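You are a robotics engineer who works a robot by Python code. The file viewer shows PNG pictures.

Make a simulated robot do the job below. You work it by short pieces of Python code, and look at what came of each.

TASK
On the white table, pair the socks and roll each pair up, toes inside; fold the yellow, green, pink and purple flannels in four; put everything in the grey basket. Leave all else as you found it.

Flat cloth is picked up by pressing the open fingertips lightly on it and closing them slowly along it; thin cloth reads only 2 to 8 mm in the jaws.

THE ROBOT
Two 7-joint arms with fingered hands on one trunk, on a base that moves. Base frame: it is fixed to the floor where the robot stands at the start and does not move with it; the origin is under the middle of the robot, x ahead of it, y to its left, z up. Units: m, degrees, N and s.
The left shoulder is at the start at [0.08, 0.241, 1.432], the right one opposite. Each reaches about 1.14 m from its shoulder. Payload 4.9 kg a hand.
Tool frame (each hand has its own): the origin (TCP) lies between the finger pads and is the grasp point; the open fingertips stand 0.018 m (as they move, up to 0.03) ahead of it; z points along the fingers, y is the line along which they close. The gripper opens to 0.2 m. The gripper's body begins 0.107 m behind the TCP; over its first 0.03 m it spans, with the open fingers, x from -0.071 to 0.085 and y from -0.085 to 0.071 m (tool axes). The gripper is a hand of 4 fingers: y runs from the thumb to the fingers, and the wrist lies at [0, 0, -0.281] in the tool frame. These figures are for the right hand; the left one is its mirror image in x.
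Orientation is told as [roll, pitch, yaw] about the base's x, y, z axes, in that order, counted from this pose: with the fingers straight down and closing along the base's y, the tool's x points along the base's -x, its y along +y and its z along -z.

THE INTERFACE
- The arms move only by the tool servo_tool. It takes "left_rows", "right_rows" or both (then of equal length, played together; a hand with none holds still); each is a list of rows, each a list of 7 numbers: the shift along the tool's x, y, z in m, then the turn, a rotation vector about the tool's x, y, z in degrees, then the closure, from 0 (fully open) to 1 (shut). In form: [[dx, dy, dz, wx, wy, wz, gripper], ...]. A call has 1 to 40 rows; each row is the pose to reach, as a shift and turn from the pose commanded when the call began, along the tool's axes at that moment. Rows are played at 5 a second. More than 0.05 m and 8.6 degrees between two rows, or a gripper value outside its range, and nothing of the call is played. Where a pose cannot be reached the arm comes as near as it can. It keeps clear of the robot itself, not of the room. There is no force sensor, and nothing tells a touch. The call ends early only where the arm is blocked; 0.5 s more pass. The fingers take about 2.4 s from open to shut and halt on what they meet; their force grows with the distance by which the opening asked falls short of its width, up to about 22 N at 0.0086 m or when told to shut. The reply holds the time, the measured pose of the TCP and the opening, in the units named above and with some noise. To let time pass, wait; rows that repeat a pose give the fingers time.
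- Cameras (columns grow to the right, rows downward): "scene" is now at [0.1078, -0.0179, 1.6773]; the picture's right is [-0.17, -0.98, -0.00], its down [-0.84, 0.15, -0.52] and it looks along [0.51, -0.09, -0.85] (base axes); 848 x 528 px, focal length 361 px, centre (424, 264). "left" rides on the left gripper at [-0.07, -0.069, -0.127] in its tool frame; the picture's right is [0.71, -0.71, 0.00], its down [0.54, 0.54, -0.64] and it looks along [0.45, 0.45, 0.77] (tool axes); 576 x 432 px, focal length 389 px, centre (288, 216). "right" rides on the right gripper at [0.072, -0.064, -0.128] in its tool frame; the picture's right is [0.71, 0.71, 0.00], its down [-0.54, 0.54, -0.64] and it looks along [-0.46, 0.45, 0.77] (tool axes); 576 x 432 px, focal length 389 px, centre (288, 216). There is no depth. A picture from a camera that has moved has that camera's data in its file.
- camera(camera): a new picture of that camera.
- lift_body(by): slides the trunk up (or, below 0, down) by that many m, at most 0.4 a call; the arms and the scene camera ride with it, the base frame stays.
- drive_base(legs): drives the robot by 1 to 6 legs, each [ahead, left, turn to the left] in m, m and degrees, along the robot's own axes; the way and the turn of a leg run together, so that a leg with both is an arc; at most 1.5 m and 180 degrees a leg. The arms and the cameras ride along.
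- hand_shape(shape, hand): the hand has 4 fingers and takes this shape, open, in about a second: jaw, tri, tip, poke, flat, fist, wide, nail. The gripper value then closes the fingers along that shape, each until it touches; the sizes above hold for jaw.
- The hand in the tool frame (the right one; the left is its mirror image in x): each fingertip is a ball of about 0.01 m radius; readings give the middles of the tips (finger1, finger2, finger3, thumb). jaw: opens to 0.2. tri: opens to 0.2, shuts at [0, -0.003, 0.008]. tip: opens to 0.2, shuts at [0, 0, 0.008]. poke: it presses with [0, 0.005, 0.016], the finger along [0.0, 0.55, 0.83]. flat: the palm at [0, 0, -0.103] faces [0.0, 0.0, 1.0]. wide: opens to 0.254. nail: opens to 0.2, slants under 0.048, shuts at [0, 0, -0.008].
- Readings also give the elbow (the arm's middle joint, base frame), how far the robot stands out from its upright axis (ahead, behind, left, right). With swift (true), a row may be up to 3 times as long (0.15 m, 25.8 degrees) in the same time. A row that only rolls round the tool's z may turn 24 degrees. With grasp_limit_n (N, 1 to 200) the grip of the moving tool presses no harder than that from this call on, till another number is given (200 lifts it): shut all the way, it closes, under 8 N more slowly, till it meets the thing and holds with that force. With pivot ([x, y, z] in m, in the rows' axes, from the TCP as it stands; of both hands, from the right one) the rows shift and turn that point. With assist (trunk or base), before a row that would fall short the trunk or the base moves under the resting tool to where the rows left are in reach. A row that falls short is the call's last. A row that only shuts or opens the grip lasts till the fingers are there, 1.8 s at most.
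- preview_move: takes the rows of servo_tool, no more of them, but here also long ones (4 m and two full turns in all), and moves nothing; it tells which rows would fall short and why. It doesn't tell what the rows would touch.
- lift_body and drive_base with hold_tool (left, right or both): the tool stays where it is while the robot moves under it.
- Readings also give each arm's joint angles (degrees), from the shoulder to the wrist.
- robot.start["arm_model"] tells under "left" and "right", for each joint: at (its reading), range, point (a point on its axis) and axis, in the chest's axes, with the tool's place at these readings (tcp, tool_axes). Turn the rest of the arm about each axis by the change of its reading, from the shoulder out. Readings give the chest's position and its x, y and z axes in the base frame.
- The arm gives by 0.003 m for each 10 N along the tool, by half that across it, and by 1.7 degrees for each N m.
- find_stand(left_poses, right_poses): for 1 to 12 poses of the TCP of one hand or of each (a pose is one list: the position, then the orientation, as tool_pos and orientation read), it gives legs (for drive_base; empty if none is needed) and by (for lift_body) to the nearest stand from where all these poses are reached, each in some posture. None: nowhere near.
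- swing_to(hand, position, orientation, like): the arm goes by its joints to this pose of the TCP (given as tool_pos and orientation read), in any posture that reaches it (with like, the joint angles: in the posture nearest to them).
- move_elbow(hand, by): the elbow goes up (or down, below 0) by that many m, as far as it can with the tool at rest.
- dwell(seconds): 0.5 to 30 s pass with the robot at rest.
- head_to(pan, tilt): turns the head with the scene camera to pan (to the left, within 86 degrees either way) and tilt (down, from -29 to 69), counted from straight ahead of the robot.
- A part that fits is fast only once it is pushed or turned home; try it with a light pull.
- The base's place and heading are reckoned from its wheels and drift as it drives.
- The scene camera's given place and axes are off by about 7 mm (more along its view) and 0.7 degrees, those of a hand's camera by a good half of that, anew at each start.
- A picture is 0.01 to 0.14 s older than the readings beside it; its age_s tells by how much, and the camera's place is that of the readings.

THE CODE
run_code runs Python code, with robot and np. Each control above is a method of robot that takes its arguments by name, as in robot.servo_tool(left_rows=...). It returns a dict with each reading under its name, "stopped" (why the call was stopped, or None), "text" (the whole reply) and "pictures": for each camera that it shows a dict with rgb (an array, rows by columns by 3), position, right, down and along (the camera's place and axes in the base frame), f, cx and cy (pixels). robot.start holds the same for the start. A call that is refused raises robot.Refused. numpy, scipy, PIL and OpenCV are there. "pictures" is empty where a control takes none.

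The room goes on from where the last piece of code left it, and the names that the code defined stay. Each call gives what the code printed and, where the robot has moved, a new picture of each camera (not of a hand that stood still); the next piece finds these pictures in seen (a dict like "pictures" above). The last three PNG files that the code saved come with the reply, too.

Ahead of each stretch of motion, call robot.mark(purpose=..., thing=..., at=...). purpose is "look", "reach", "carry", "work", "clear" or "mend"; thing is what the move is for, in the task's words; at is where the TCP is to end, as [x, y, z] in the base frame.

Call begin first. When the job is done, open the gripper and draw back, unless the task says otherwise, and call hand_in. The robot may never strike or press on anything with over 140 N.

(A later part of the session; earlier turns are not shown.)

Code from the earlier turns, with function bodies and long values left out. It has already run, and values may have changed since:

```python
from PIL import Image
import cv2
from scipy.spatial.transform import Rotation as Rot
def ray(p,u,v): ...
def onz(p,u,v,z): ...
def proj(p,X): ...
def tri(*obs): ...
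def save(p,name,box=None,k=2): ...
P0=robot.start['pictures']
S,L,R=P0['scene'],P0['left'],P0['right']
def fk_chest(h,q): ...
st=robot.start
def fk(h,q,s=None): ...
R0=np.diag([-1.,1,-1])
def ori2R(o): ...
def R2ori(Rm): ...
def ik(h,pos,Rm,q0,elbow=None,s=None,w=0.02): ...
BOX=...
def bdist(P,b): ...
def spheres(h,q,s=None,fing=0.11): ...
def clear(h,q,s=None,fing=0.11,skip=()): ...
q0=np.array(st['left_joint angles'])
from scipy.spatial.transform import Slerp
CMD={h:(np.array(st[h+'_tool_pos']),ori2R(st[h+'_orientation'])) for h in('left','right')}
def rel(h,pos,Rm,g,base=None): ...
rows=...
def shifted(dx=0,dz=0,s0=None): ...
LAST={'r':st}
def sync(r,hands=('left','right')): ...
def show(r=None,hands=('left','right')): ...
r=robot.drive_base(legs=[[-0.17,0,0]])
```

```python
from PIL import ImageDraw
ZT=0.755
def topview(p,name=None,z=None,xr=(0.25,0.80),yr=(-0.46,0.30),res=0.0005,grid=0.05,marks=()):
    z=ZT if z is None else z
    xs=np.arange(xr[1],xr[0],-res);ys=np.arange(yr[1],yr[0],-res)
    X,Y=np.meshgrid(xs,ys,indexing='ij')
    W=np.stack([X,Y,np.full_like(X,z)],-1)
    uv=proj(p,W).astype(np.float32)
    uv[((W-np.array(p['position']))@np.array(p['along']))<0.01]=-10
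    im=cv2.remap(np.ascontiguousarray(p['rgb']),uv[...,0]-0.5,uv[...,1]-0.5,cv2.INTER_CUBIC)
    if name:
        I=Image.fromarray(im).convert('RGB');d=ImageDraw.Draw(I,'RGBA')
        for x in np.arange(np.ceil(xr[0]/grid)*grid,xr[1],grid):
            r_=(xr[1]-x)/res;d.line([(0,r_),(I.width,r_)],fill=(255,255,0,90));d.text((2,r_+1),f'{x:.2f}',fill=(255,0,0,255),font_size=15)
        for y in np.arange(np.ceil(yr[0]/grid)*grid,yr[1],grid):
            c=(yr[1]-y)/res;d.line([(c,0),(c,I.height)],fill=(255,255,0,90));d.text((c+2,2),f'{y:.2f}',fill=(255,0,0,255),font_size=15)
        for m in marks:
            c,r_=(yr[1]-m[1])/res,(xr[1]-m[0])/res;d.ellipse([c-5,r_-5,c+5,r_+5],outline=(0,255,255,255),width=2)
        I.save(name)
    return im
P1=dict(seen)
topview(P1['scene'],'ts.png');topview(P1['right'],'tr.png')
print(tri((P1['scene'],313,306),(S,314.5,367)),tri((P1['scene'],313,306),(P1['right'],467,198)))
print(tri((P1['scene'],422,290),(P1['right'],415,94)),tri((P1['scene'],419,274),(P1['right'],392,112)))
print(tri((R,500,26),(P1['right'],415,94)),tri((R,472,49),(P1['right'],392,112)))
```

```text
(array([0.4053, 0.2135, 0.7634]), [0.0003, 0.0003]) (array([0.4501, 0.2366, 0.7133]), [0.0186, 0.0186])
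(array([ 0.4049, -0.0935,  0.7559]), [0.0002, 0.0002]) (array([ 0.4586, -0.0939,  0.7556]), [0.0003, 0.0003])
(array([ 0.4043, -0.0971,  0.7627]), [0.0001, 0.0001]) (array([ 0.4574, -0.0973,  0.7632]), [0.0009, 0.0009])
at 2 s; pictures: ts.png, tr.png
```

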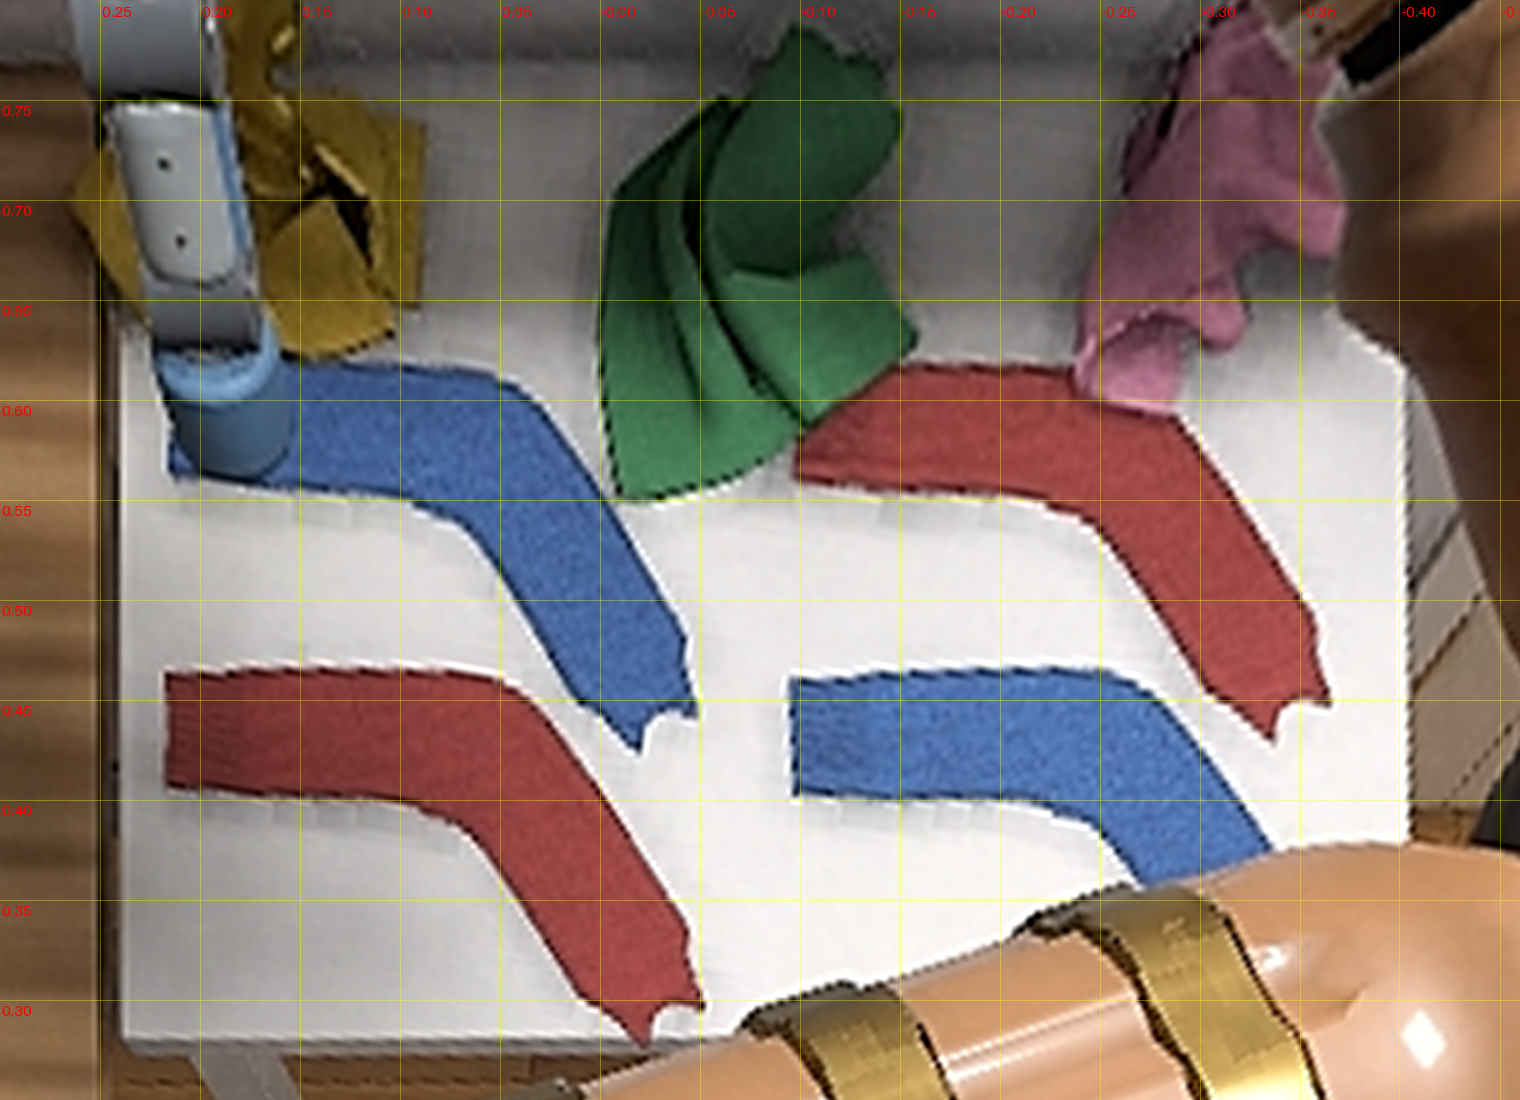

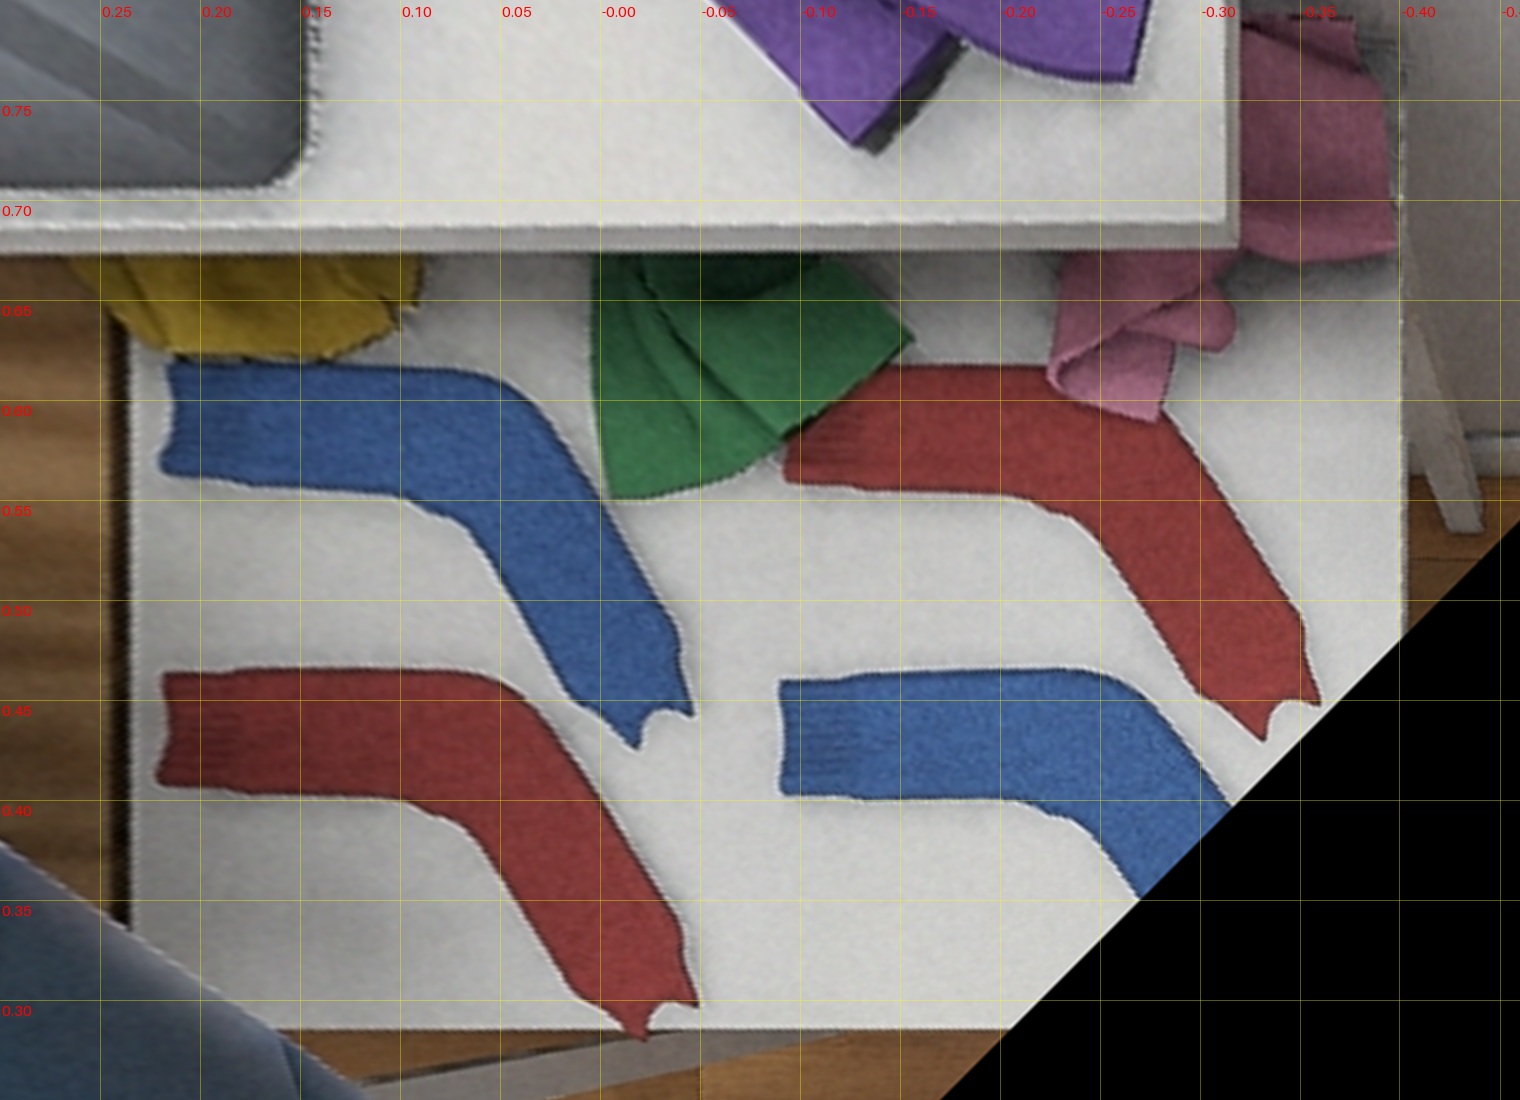

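```python
import time
from scipy.interpolate import PchipInterpolator
G={'left':0.0,'right':0.0}
def gv(w): return float(np.clip(1-w/0.2,0,1))
def Rz(a): return Rot.from_euler('z',a,degrees=True).as_matrix()
def Rax(ax,a):
    ax=np.array(ax,float);return Rot.from_rotvec(ax/np.linalg.norm(ax)*np.radians(a)).as_matrix()
def pose(yaw,tilt=0,head=0):
    # fingers down, turned by yaw, then leaned so that they point 'tilt' degrees toward heading 'head'
    hd=np.radians(head);return Rax([np.sin(hd),-np.cos(hd),0],tilt)@Rz(yaw)@R0
def plan(keys,v=0.2,w=36,lin=False):
    # keys: {hand:[(pos,R,g[,seconds]),...]}; None keeps the last value
    K={}
    for h,ks in keys.items():
        cur=[CMD[h][0],CMD[h][1],G[h],0];L_=[cur]
        for k in ks:
            cur=[cur[0] if k[0] is None else np.array(k[0],float),cur[1] if k[1] is None else k[1],cur[2] if k[2] is None else k[2],k[3] if len(k)>3 else 0];L_.append(cur)
        K[h]=L_
    n=len(next(iter(K.values())));assert all(len(x)==n for x in K.values())
    dur=[]
    for i in range(1,n):
        d=0.2
        for h,L_ in K.items():
            a,b=L_[i-1],L_[i]
            d=max(d,np.linalg.norm(b[0]-a[0])/v,np.degrees(Rot.from_matrix(a[1].T@b[1]).magnitude())/w,abs(b[2]-a[2])*2.4,b[3])
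        dur.append(d)
    for sc in np.arange(1,3,0.05):
        nr=np.maximum(1,np.ceil(np.array(dur)*sc*5-1e-6)).astype(int);T=np.concatenate([[0],np.cumsum(nr)]).astype(float);ts=np.arange(1,T[-1]+1)
        out={};ok=True
        for h,L_ in K.items():
            Ps=np.array([k[0] for k in L_])
            P=np.stack([np.interp(ts,T,Ps[:,j]) for j in range(3)],1) if (lin or n==2) else PchipInterpolator(T,Ps)(ts)
            Rs=Slerp(T,Rot.from_matrix([k[1] for k in L_]))(ts).as_matrix()
            g=np.interp(ts,T,[k[2] for k in L_])
            out[h]=list(zip(P,Rs,g))
            if np.linalg.norm(np.diff(np.vstack([Ps[0],P]),axis=0),axis=1).max()>0.049: ok=False
        if ok: return out
def play(tr,preview=False,**kw):
    n=len(next(iter(tr.values())));i=0;r=None
    if preview:
        step=max(1,int(np.ceil(n/40)));idx=list(range(n-1,-1,-step))[::-1]
        r=robot.preview_move(**{h+'_rows':[rel(h,*t[j]) for j in idx] for h,t in tr.items()});print('preview:',[l for l in r['text'].split('\n') if 'fingertips' not in l]);return r
    while i<n:
        j=min(n,i+40)
        for h,t in tr.items():
            for k in range(i,j):
                if np.degrees(Rot.from_matrix(CMD[h][1].T@t[k][1]).magnitude())>170: j=min(j,k);break
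        r=robot.servo_tool(**{h+'_rows':[rel(h,*x) for x in t[i:j]] for h,t in tr.items()},**kw)
        sync(r,hands=());LAST['pics']=r.get('pictures')
        bad=r['stopped'] is not None
        for h,t in tr.items():
            CMD[h]=(np.array(t[j-1][0]),t[j-1][1]);G[h]=float(t[j-1][2])
            e=np.linalg.norm(np.array(r[h+'_tool_pos'])-CMD[h][0]);ea=np.degrees(Rot.from_matrix(ori2R(r[h+'_orientation']).T@CMD[h][1]).magnitude())
            if e>0.012 or ea>4: print('OFF',h,round(e,4),round(ea,1));bad=True
        if bad or 'short' in r['text']:
            print('!!',r['text']);sync(r,hands=tuple(tr));raise RuntimeError('move did not end as planned')
        i=j
    return r
def go(left=None,right=None,v=0.2,w=36,lin=False,preview=False,**kw):
    tr=plan({h:k for h,k in(('left',left),('right',right)) if k},v,w,lin)
    return play(tr,preview,**kw)
kl=[((0.31,0.25,1.17),pose(-50),gv(0.12)),((0.34,0.36,0.92),pose(-110),gv(0.06))]
kr=[((0.34,-0.42,1.22),pose(-20),gv(0.12)),((0.35,-0.40,0.92),pose(-45),gv(0.06))]
go(kl,kr,preview=True)
```

```text
preview: ['every row is in reach']
at 2 s; pictures: scene
```

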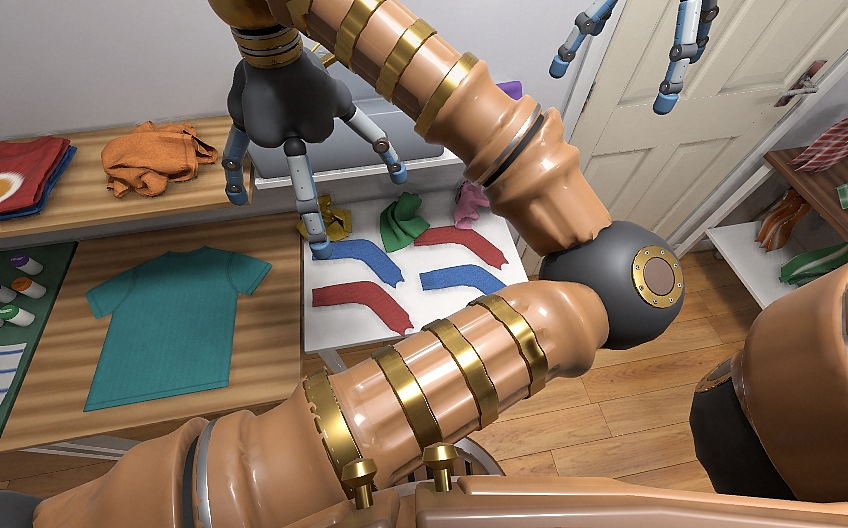

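```python
t0=time.time()
robot.mark(purpose='reach',thing='blue sock',at=[0.34,0.36,0.92])
r=go(kl,kr);print(r['text']);print(time.time()-t0)
```

```text
time: 6.3
left_tool_pos: [0.3405, 0.3608, 0.9199]
left_orientation: [0.0, 0.1, -110.1]
left_opening: 0.0587
left_shape: jaw
left_fingertips: [[-0.0403, 0.0002, 0.0081], [-0.0002, 0.0399, 0.0078], [0.0407, 0.0001, 0.0077], [-0.0003, -0.0392, 0.0091]]
left_joint angles: [-46.1, 69.9, 110.3, 120.5, -62.1, -83.9, -99.6]
left_elbow: [0.225, -0.032, 1.265]
right_tool_pos: [0.3508, -0.3982, 0.9218]
right_orientation: [0.0, 0.1, -45.0]
right_opening: 0.0587
right_shape: jaw
right_fingertips: [[0.0391, -0.0005, 0.0081], [-0.0004, 0.0392, 0.0083], [-0.0383, -0.0004, 0.0076], [-0.0003, -0.0381, 0.0077]]
right_joint angles: [78.4, 74.3, -111.1, 117.7, 65.8, -79.5, -0.4]
right_elbow: [0.033, -0.651, 1.297]
left joints allow a turn about the tool's z of: [100.0, -290.0]
right joints allow a turn about the tool's z of: [200.0, -180.0]
trunk travel left (down, up): [-0.45, 0.39]
robot x, y, heading: [-0.172, -0.0017, -0.1]
stands out: [0.6, 0.3, 0.45, 0.74]
chest position: [-0.1653, -0.0032, 1.4321]
chest axes: [[1.0, -0.0002, -0.0039], [0.0002, 1.0, 0.002], [0.0039, -0.002, 1.0]]
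head pan, tilt: [-10.0, 58.4]
6.84987998008728
at 6 s; pictures: scene, right, left
```

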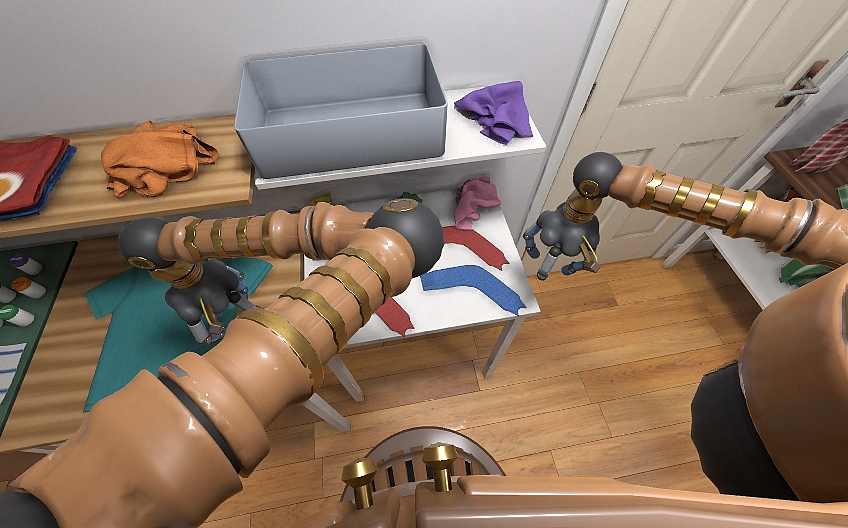

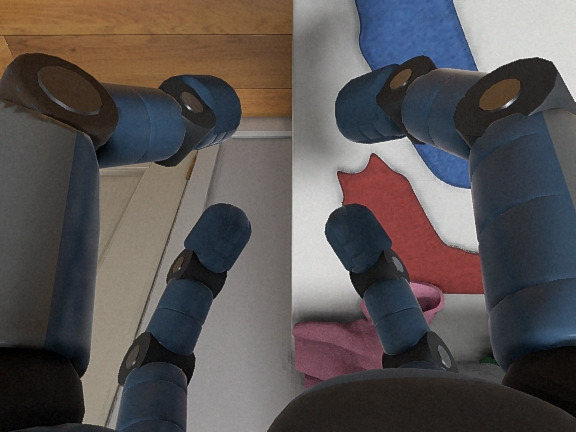

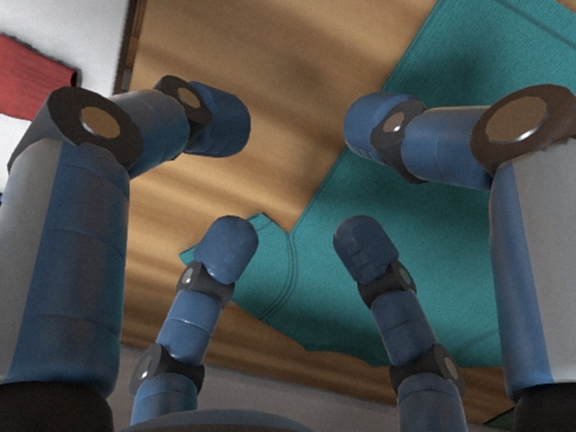

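```python
robot.mark(purpose='reach',thing='blue sock',at=[0.45,0.34,0.86])
r=go(left=[((0.45,0.34,0.86),pose(-135,25,0),gv(0.06))]);show(r,('left',))
r=robot.move_elbow(hand='left',by=-0.35);sync(r,());print(r['text'])
```

```text
t 7.9 stopped None
left [0.4492, 0.3409, 0.8599] [18.2, 17.4, -132.4] open 0.0594 q [-51.8, 60.1, 115.4, 114.8, -27.4, -76.0, -122.2] elb [0.173, -0.034, 1.194]
time: 11.1
left_tool_pos: [0.451, 0.3409, 0.8603]
left_orientation: [18.2, 17.4, -132.4]
left_opening: 0.0594
left_shape: jaw
left_fingertips: [[-0.0403, 0.0002, 0.0081], [-0.0002, 0.0399, 0.0078], [0.0407, 0.0001, 0.0077], [0.0002, -0.0404, 0.008]]
left_joint angles: [-75.5, 9.3, 96.0, 114.5, 0.3, -90.1, -67.6]
left_elbow: [-0.034, 0.185, 0.99]
left hand out of reach, approached as far as the arm can: row 1
right_tool_pos: [0.3509, -0.3987, 0.9215]
right_orientation: [0.0, 0.1, -45.0]
right_opening: 0.0591
right_shape: jaw
right_fingertips: [[0.0397, 0.0002, 0.0083], [0.0004, 0.0401, 0.0084], [-0.0383, -0.0004, 0.0076], [-0.0003, -0.0381, 0.0077]]
right_joint angles: [78.2, 74.7, -111.4, 117.5, 66.0, -79.0, -0.5]
right_elbow: [0.034, -0.652, 1.3]
trunk travel left (down, up): [-0.45, 0.39]
robot x, y, heading: [-0.172, -0.0017, -0.1]
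stands out: [0.67, 0.3, 0.41, 0.74]
chest position: [-0.1663, -0.0027, 1.4323]
chest axes: [[1.0, -0.0003, -0.0031], [0.0003, 1.0, 0.0017], [0.0031, -0.0017, 1.0]]
head pan, tilt: [-10.0, 58.4]
at 11 s; pictures: scene, left
```

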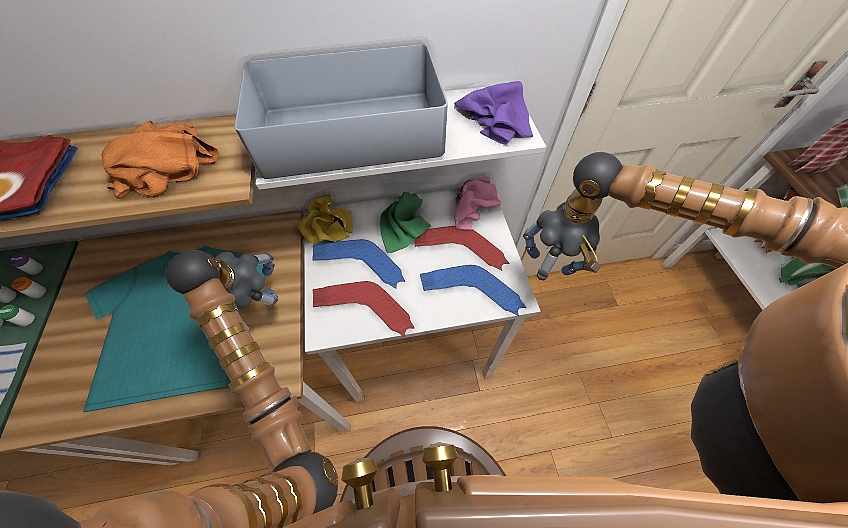

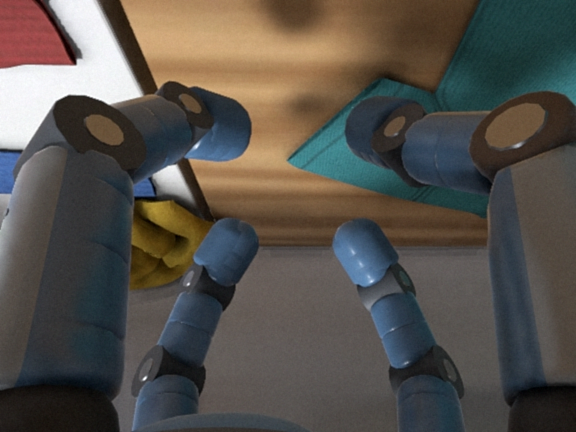

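```python
BOX['shelf']=([0.522,-0.41,1.10],[0.78,0.245,1.125])
def simswing(h,q1,fing=0.04):
    s=LAST['r'];qa=np.array(s[h+'_joint angles']);a0=fk(h,qa,s)[0];a1=fk(h,q1,s)[0];dev=0;cl=(9,);zmin=9
    for a in np.linspace(0.05,1,20):
        qq=qa+(q1-qa)*a;t=fk(h,qq,s)[0];dev=max(dev,np.linalg.norm(t-(a0+(a1-a0)*a)));cl=min(cl,clear(h,qq,s,fing));zmin=min(zmin,t[2])
    return round(dev,3),round(zmin,3),cl
tp=(0.47,0.22,0.86);tR=pose(-135,35,0)
for el in ([-0.03,0.33,1.0],[-0.03,0.40,1.03]):
    q,e,er,elb=ik('left',tp,tR,[50,20,-60,115,20,-90,-30],elbow=np.array(el),s=LAST['r'])
    print(q.round(0),e,elb,simswing('left',q))
S2=seen['scene']
for h in('left','right'):
    p,Rm=np.array(LAST['r'][h+'_tool_pos']),ori2R(LAST['r'][h+'_orientation'])
    print(h,proj(S2,p+np.array(LAST['r'][h+'_fingertips'])@Rm.T))
save(S2,'a.png',(200,20,620,380),3.5)
```

```text
[-78. -15.  64. 116.   3. -76. -26.] 1.952354245225372e-05 [-0.0755  0.3431  0.9947] (np.float64(0.036), np.float64(0.86), (0.032, 'palm', 'wshelf'))
[-91. -25.  68. 116.   6. -75. -14.] 9.79825889107598e-06 [-0.0506  0.4143  1.0191] (np.float64(0.033), np.float64(0.86), (0.033, 'palm', 'wshelf'))
left [[267.0581 291.5223]
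 [264.5564 270.168 ]
 [242.0366 273.1037]
 [244.3363 294.9343]]
right [[539.4528 272.4645]
 [531.7726 253.6496]
 [553.1375 250.6714]
 [560.8369 268.5386]]
at 11 s; pictures: a.png
```

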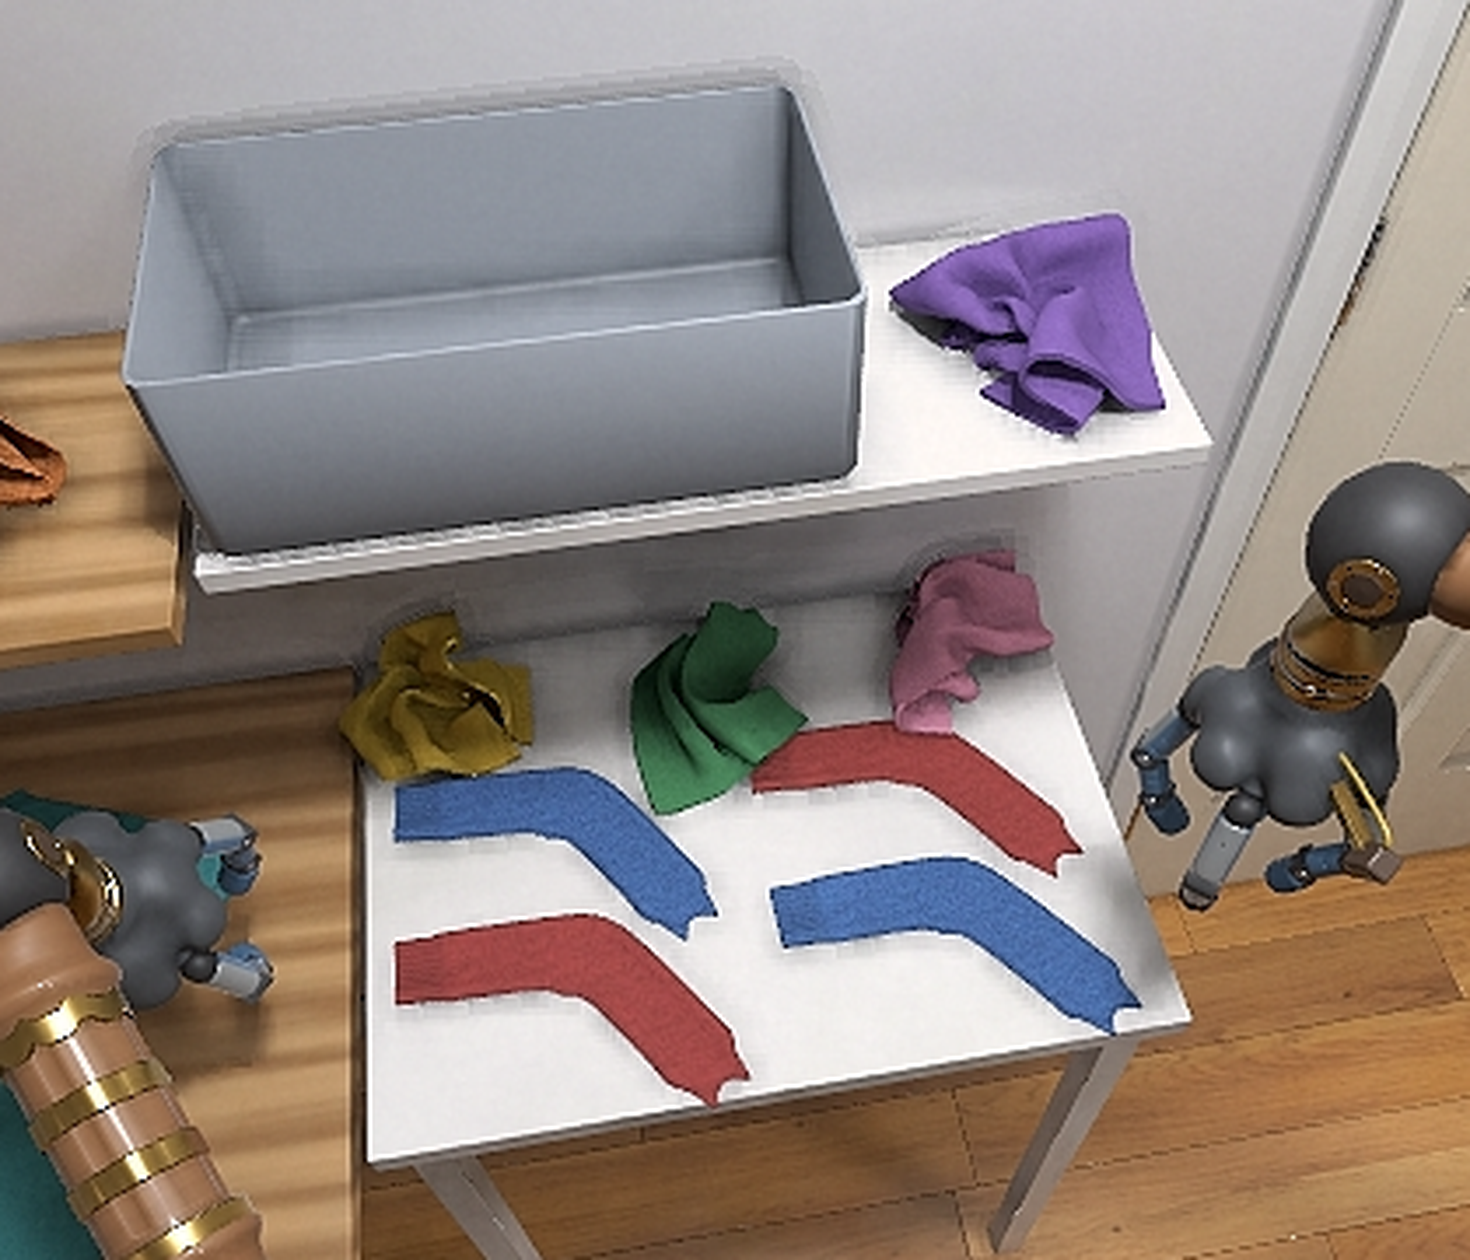

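```python
LOG=[]
def keep(tag,pics=None):
    pics=pics or seen
    LOG.append((tag,{k:dict(v) for k,v in pics.items()},dict(LAST['r'])));return LOG[-1][1]
LOG.append(('start',P0,dict(st)));LOG.append(('back',P1,None));keep('clear')
def lean(h,head,tilt,k=0): return pose((-135 if h=='left' else -45)+head+90*k,tilt,head)
def near_tcp(P,Rm,w):
    # TCP such that the middle between the two low fingertips (jaw, leaned over a diagonal) is at P
    r=0.01+w/2;T=np.array([[r,0,.008],[0,r,.008],[-r,0,.008],[0,-r,.008]])@Rm.T
    i=np.argsort(T[:,2])[:2];return np.array(P,float)-T[i].mean(0)
RL=lean('left',0,35);RR=lean('right',33.5,35)
W0=0.056
PL=np.array([0.580,0.178,0]);PR=np.array([0.470,-0.012,0])
kl=[((0.50,0.23,0.85),lean('left',0,33),gv(W0)),(near_tcp(PL+[0,0,0.80],RL,W0),RL,gv(W0))]
kr=[((0.40,-0.16,0.88),lean('right',20,25),gv(W0)),(near_tcp(PR+[0,0,0.80],RR,W0),RR,gv(W0))]
robot.mark(purpose='reach',thing='blue sock',at=list(kl[-1][0]))
r=go(kl,kr);show()
print(clear('left',r['left_joint angles'],r,0.04,skip=('table',)))
```

```text
t 14.6 stopped None
left [0.5978, 0.1791, 0.8218] [26.4, 23.8, -129.4] open 0.0561 q [-64.8, 25.9, 79.4, 93.8, -14.6, -64.6, -64.0] elb [0.032, 0.075, 1.033]
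right [0.4849, -0.0013, 0.8216] [26.2, -23.8, -17.4] open 0.0574 q [44.7, 52.6, -112.9, 103.5, 22.6, -54.5, 1.8] elb [0.181, -0.457, 1.147]
(0.029, 'fore', 'wshelf')
at 15 s; pictures: scene, right, left
```

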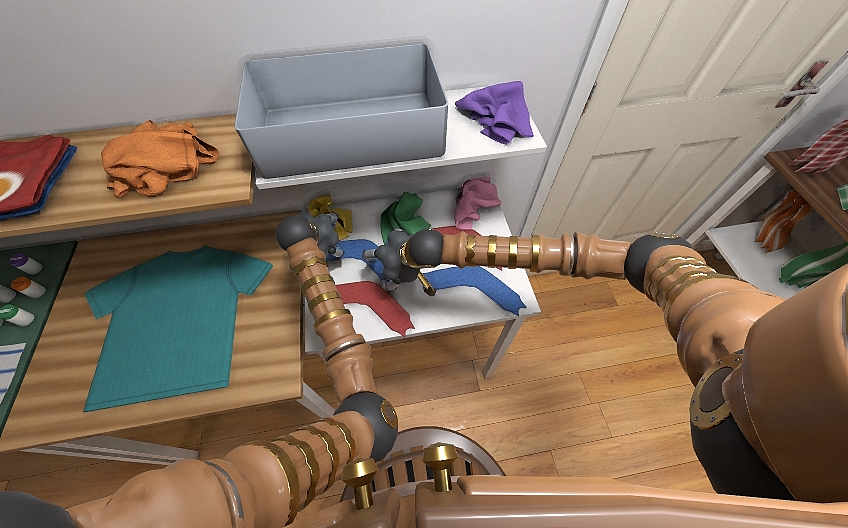

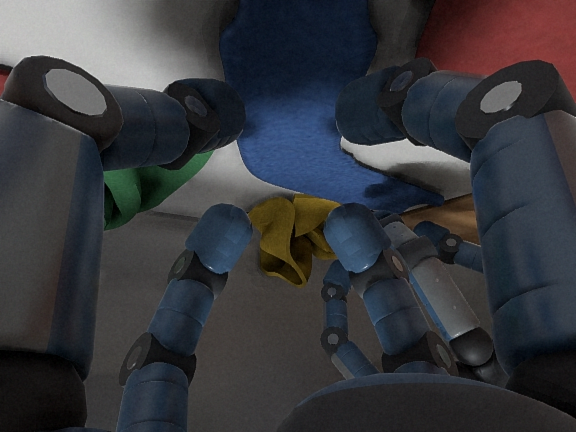

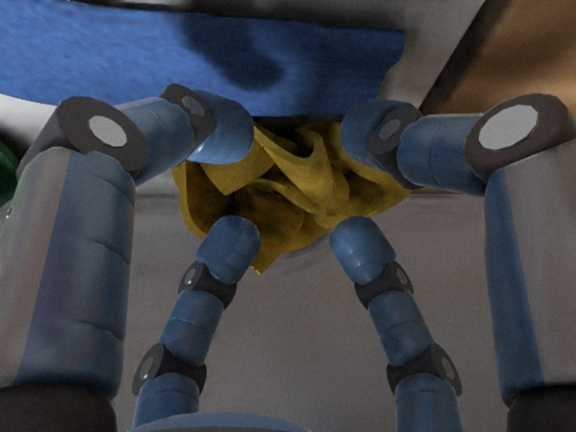

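```python
H1=keep('hover1')
for h in('left','right'):
    p,Rm=np.array(LAST['r'][h+'_tool_pos']),ori2R(LAST['r'][h+'_orientation'])
    uv=proj(H1[h],p+np.array(LAST['r'][h+'_fingertips'])@Rm.T);print(h,uv,H1[h]['position'])
    a=np.clip(H1[h]['rgb'].astype(float)*1.8,0,255).astype(np.uint8)
    a=cv2.resize(a,None,fx=2,fy=2,interpolation=cv2.INTER_CUBIC)
    for (u,v),X in zip(uv,p+np.array(LAST['r'][h+'_fingertips'])@Rm.T):
        dist=(X-H1[h]['position'])@H1[h]['along']
        cv2.circle(a,(int(2*u),int(2*v)),int(2*389*0.01/dist),(255,255,0),1)
    Image.fromarray(a).save(h+'.png')
print(tri((H1['left'],405,29),(S2,313,260.5)),tri((H1['left'],405,29),(P1['right'],410,232)))
for z in(0.75,0.755,0.76,0.765): print(z,onz(H1['left'],405,29,z),onz(H1['left'],380,118,z),onz(H1['left'],200,14,z))
```

```text
left [[222.4221 134.7551]
 [234.7648 237.5876]
 [346.8185 237.6921]
 [360.5771 135.0332]] [0.4433 0.1779 0.8686]
right [[359.4047 128.093 ]
 [346.4031 234.664 ]
 [229.4065 234.4264]
 [216.8356 128.3145]] [ 0.3579 -0.0844  0.8697]
(array([0.5409, 0.2096, 0.7855]), [0.0027, 0.0027]) (array([0.6297, 0.2459, 0.7126]), [0.0039, 0.0039])
0.75 [0.5814 0.2269 0.75  ] [0.6562 0.2334 0.75  ] [0.5732 0.1423 0.75  ]
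0.755 [0.5756 0.2249 0.755 ] [0.6473 0.2311 0.755 ] [0.5677 0.1438 0.755 ]
0.76 [0.5698 0.2228 0.76  ] [0.6383 0.2287 0.76  ] [0.5623 0.1453 0.76  ]
0.765 [0.564  0.2207 0.765 ] [0.6293 0.2264 0.765 ] [0.5568 0.1468 0.765 ]
at 15 s; pictures: left.png, right.png
```

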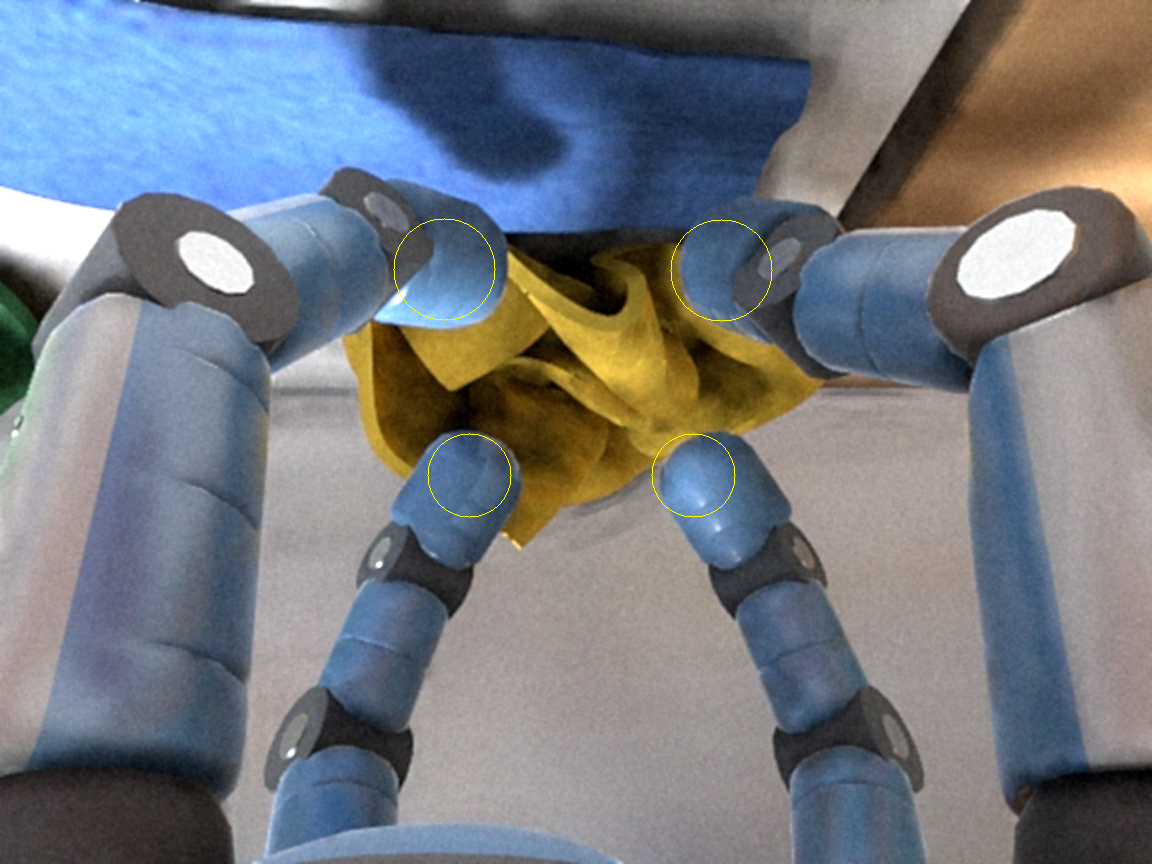

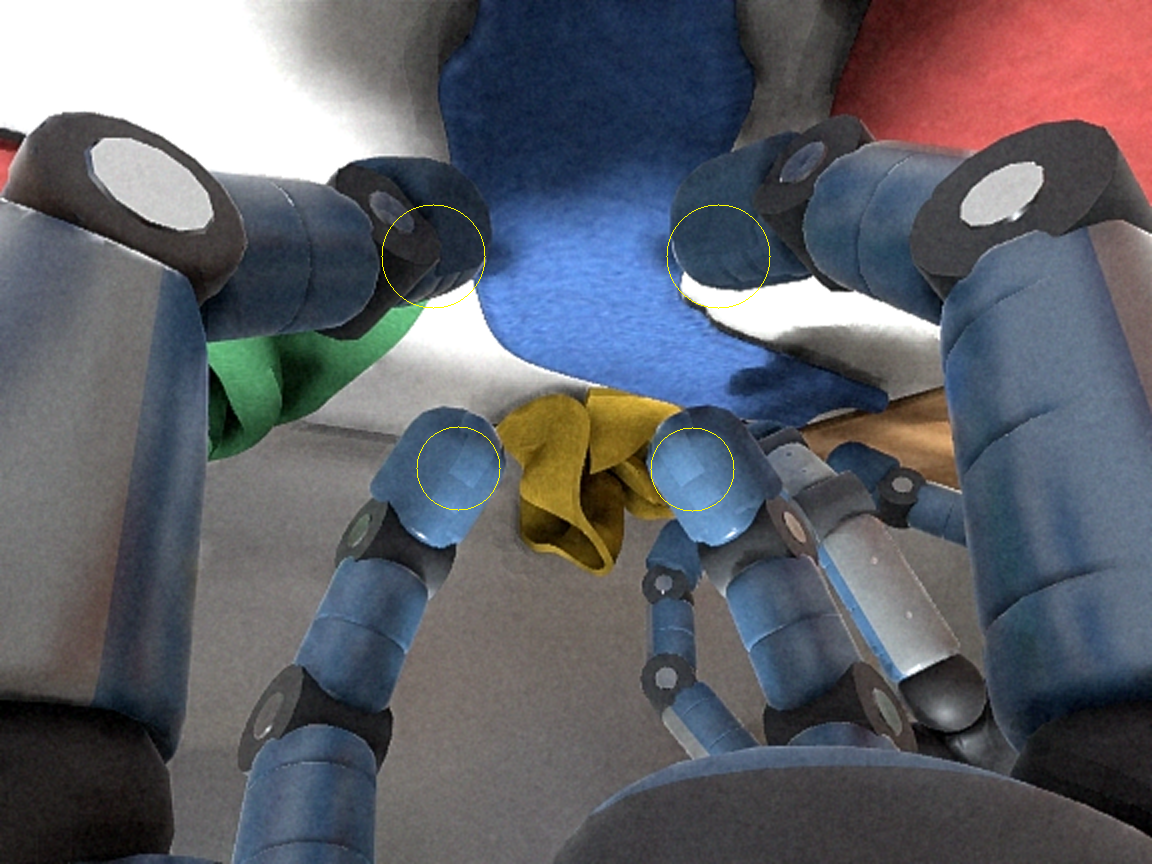

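```python
def tipsW(h,r=None):
    r=r or LAST['r'];return np.array(r[h+'_tool_pos'])+np.array(r[h+'_fingertips'])@ori2R(r[h+'_orientation']).T
def lag(h,r=None):
    r=r or LAST['r'];return (np.array(r[h+'_tool_pos'])-CMD[h][0])*1000
robot.mark(purpose='reach',thing='blue sock',at=list(near_tcp(PL+[0,0,0.77],RL,W0)))
for z in (0.782,0.778,0.775,0.772,0.769):
    r=go([(near_tcp(PL+[0,0,z],RL,W0),RL,None)],[(near_tcp(PR+[0,0,z],RR,W0),RR,None)],v=0.05)
    stop=False
    for h in('left','right'):
        tz=np.sort(tipsW(h)[:,2])[:2];print(z,h,'lag',lag(h).round(1),'tips z',tz,'open',r[h+'_opening'])
        if tz.mean()-z>0.0017: stop=True
    if stop: break
```

```text
0.782 left lag [-0.1  0.9 -0.5] tips z [0.7812 0.7814] open 0.0561
0.782 right lag [-0.6  0.8  0.8] tips z [0.7824 0.7825] open 0.0574
0.778 left lag [-0.8  0.9  0.1] tips z [0.7778 0.778 ] open 0.0561
0.778 right lag [-0.3  1.3  0.8] tips z [0.7784 0.7785] open 0.0574
0.775 left lag [-0.8  0.5  0.2] tips z [0.7749 0.7751] open 0.0561
0.775 right lag [-0.4  1.4  0.6] tips z [0.7752 0.7753] open 0.0574
0.772 left lag [-0.5  0.5  0.9] tips z [0.7728 0.7732] open 0.0558
0.772 right lag [-0.3  1.1  1. ] tips z [0.7726 0.7727] open 0.0574
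0.769 left lag [-0.7  1.1  2.3] tips z [0.7716 0.7735] open 0.0568
0.769 right lag [-0.5  0.9  2.6] tips z [0.7719 0.7735] open 0.0578
at 19 s; pictures: scene, right, left
```

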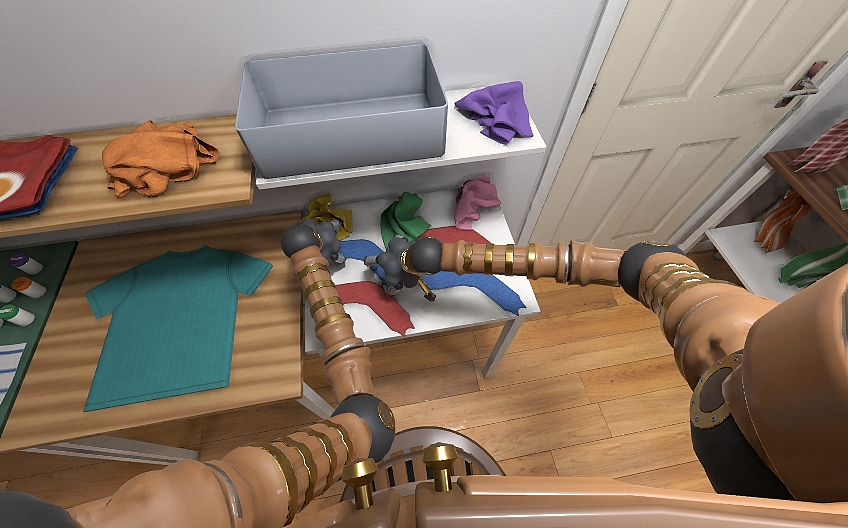

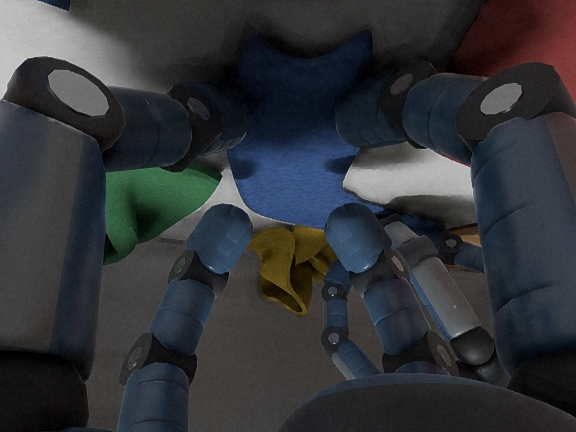

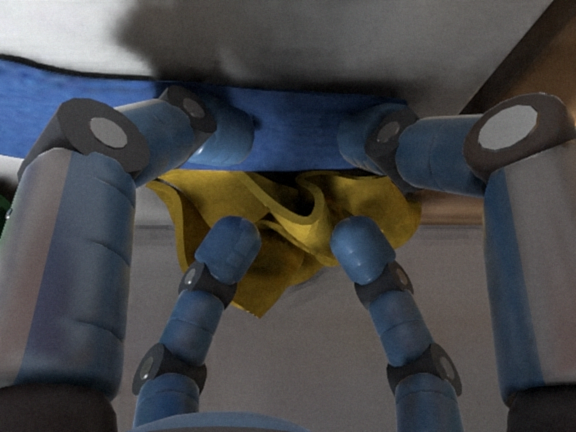

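```python
keep('touch1')
def close_tr(h,P,Rm,w0,n=9,wmin=0.014,hold=3):
    tr=[]
    for w in np.linspace(w0,0,n+1)[1:]: tr.append((near_tcp(P,Rm,max(w,wmin)),Rm,gv(w)))
    return tr+[tr[-1]]*hold
robot.mark(purpose='reach',thing='blue sock',at=list(near_tcp(PL+[0,0,0.7705],RL,0.014)))
r=play({'left':close_tr('left',PL+[0,0,0.7705],RL,W0),'right':close_tr('right',PR+[0,0,0.7705],RR,W0)})
show()
for h in('left','right'): print(h,lag(h),r[h+'_fingertips'],tipsW(h))
```

```text
t 21.9 stopped None
left [0.5848, 0.1787, 0.7839] [26.4, 23.8, -129.4] open 0.0155 q [-67.8, 23.1, 81.7, 91.1, -12.9, -60.5, -62.3] elb [0.016, 0.088, 1.023]
right [0.4735, -0.0079, 0.7841] [26.2, -23.8, -17.4] open 0.0155 q [46.4, 49.9, -115.7, 100.7, 19.5, -51.3, 1.7] elb [0.164, -0.455, 1.131]
left [-0.4583  0.7    -0.0481] [[-0.0083, -0.0007, 0.0035], [-0.0003, 0.0092, 0.004], [0.0086, -0.001, 0.0039], [-0.001, -0.0127, 0.0048]] [[0.5816 0.1733 0.7774]
 [0.5922 0.172  0.7842]
 [0.5915 0.1855 0.7838]
 [0.5796 0.187  0.7744]]
right [-0.8848  1.1978  0.1519] [[0.0103, -0.0017, 0.0041], [0.0001, 0.0079, 0.0045], [-0.0119, -0.001, 0.0039], [-0.001, -0.0113, 0.0045]] [[ 0.4663 -0.0053  0.7759]
 [ 0.4763  0.0007  0.7836]
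 [ 0.4857 -0.0108  0.7853]
 [ 0.4754 -0.017   0.7762]]
at 22 s; pictures: scene, right, left
```

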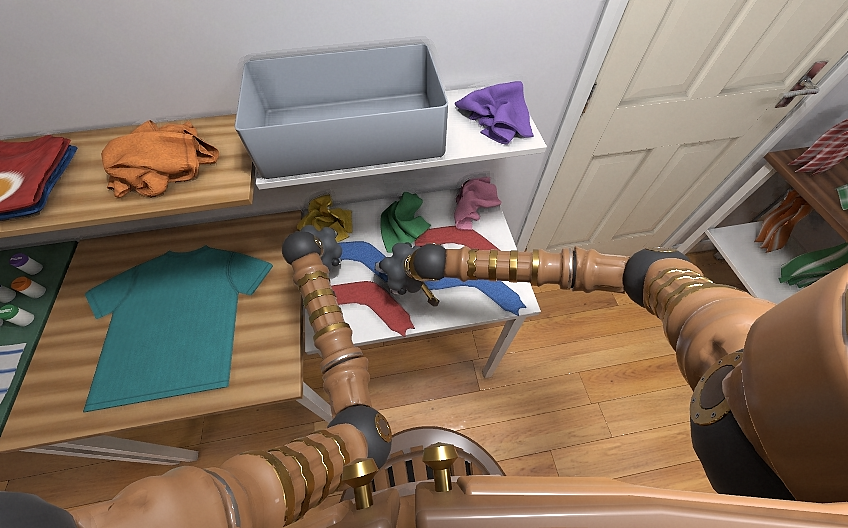

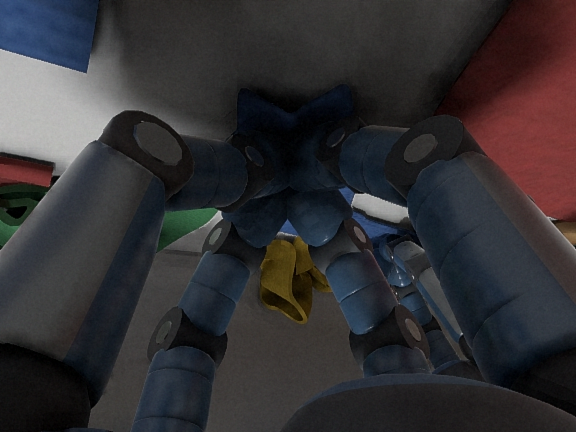

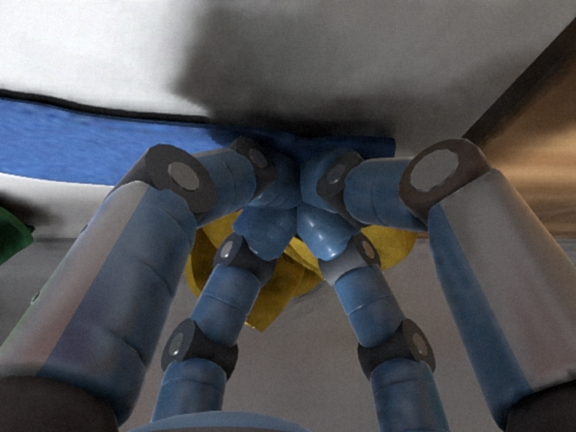

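```python
keep('shut1')
robot.mark(purpose='carry',thing='blue sock',at=list(CMD['left'][0]+[-0.015,0,0.03]))
r=go([(CMD['left'][0]+[-0.015,0,0.03],None,None)],[(CMD['right'][0]+[-0.015,0,0.03],None,None)],v=0.06)
show()
for h in('left','right'): print(h,lag(h),r[h+'_fingertips'])
```

```text
t 23.0 stopped None
left [0.5698, 0.1786, 0.8144] [26.4, 23.8, -129.4] open 0.0026 q [-72.2, 22.3, 84.1, 97.2, -12.8, -65.0, -61.5] elb [0.0009, 0.088, 1.021]
right [0.4586, -0.0083, 0.8144] [26.2, -23.8, -17.4] open 0.0 q [47.9, 51.6, -116.2, 106.3, 19.7, -55.0, 3.1] elb [0.164, -0.468, 1.141]
left [-0.4583  0.6     0.4519] [[-0.0118, 0.0005, 0.0084], [0.0003, 0.0128, 0.009], [0.0112, 0.0, 0.0094], [0.0002, -0.0132, 0.009]]
right [-0.7848  0.7978  0.4519] [[0.0127, 0.0, 0.0094], [0.0, 0.0108, 0.0103], [-0.0133, -0.0004, 0.0099], [-0.0002, -0.0122, 0.0086]]
at 23 s; pictures: scene, right, left
```

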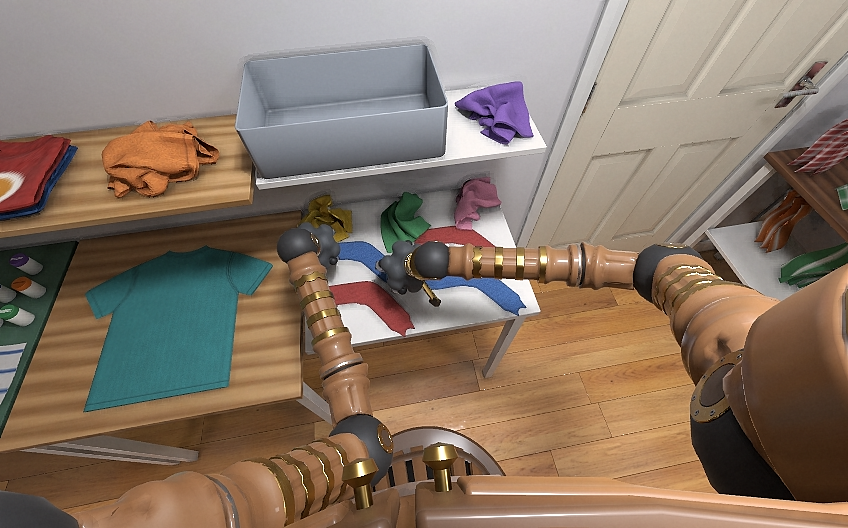

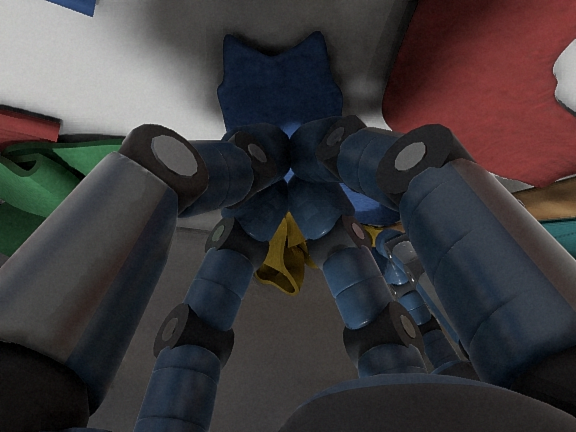

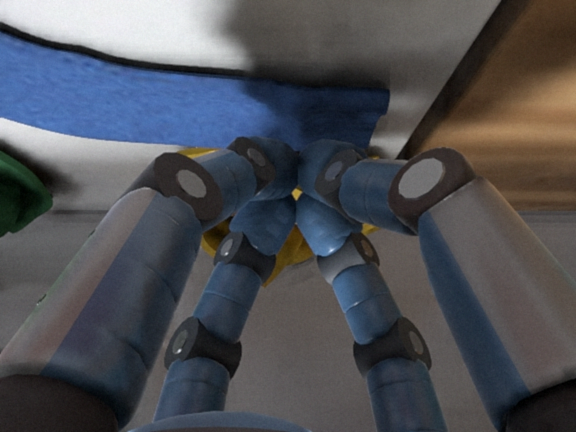

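```python
keep('lift1')
D={t:p for t,p,_ in LOG}
ZT=0.762
ims=[]
for t in('touch1','shut1','lift1'):
    a=topview(D[t]['left'],xr=(0.52,0.66),yr=(0.10,0.26),res=0.0004);b=topview(D[t]['right'],xr=(0.40,0.54),yr=(-0.09,0.07),res=0.0004)
    ims.append(np.vstack([a[:350,:400],b[:350,:400]]))
Image.fromarray((255*(np.hstack(ims)/255.)**0.55).astype(np.uint8)).save('a.png')
def bright(p,box=None,k=2.5,g=0.55):
    a=(255*(p['rgb']/255.)**g).astype(np.uint8)
    if box: a=a[box[1]:box[3],box[0]:box[2]]
    return cv2.resize(a,None,fx=k,fy=k,interpolation=cv2.INTER_CUBIC)
Image.fromarray(np.hstack([bright(D['shut1'][h],(170,50,420,280),3) for h in('left','right')])).save('b.png')
```

```text
at 23 s; pictures: a.png, b.png
```

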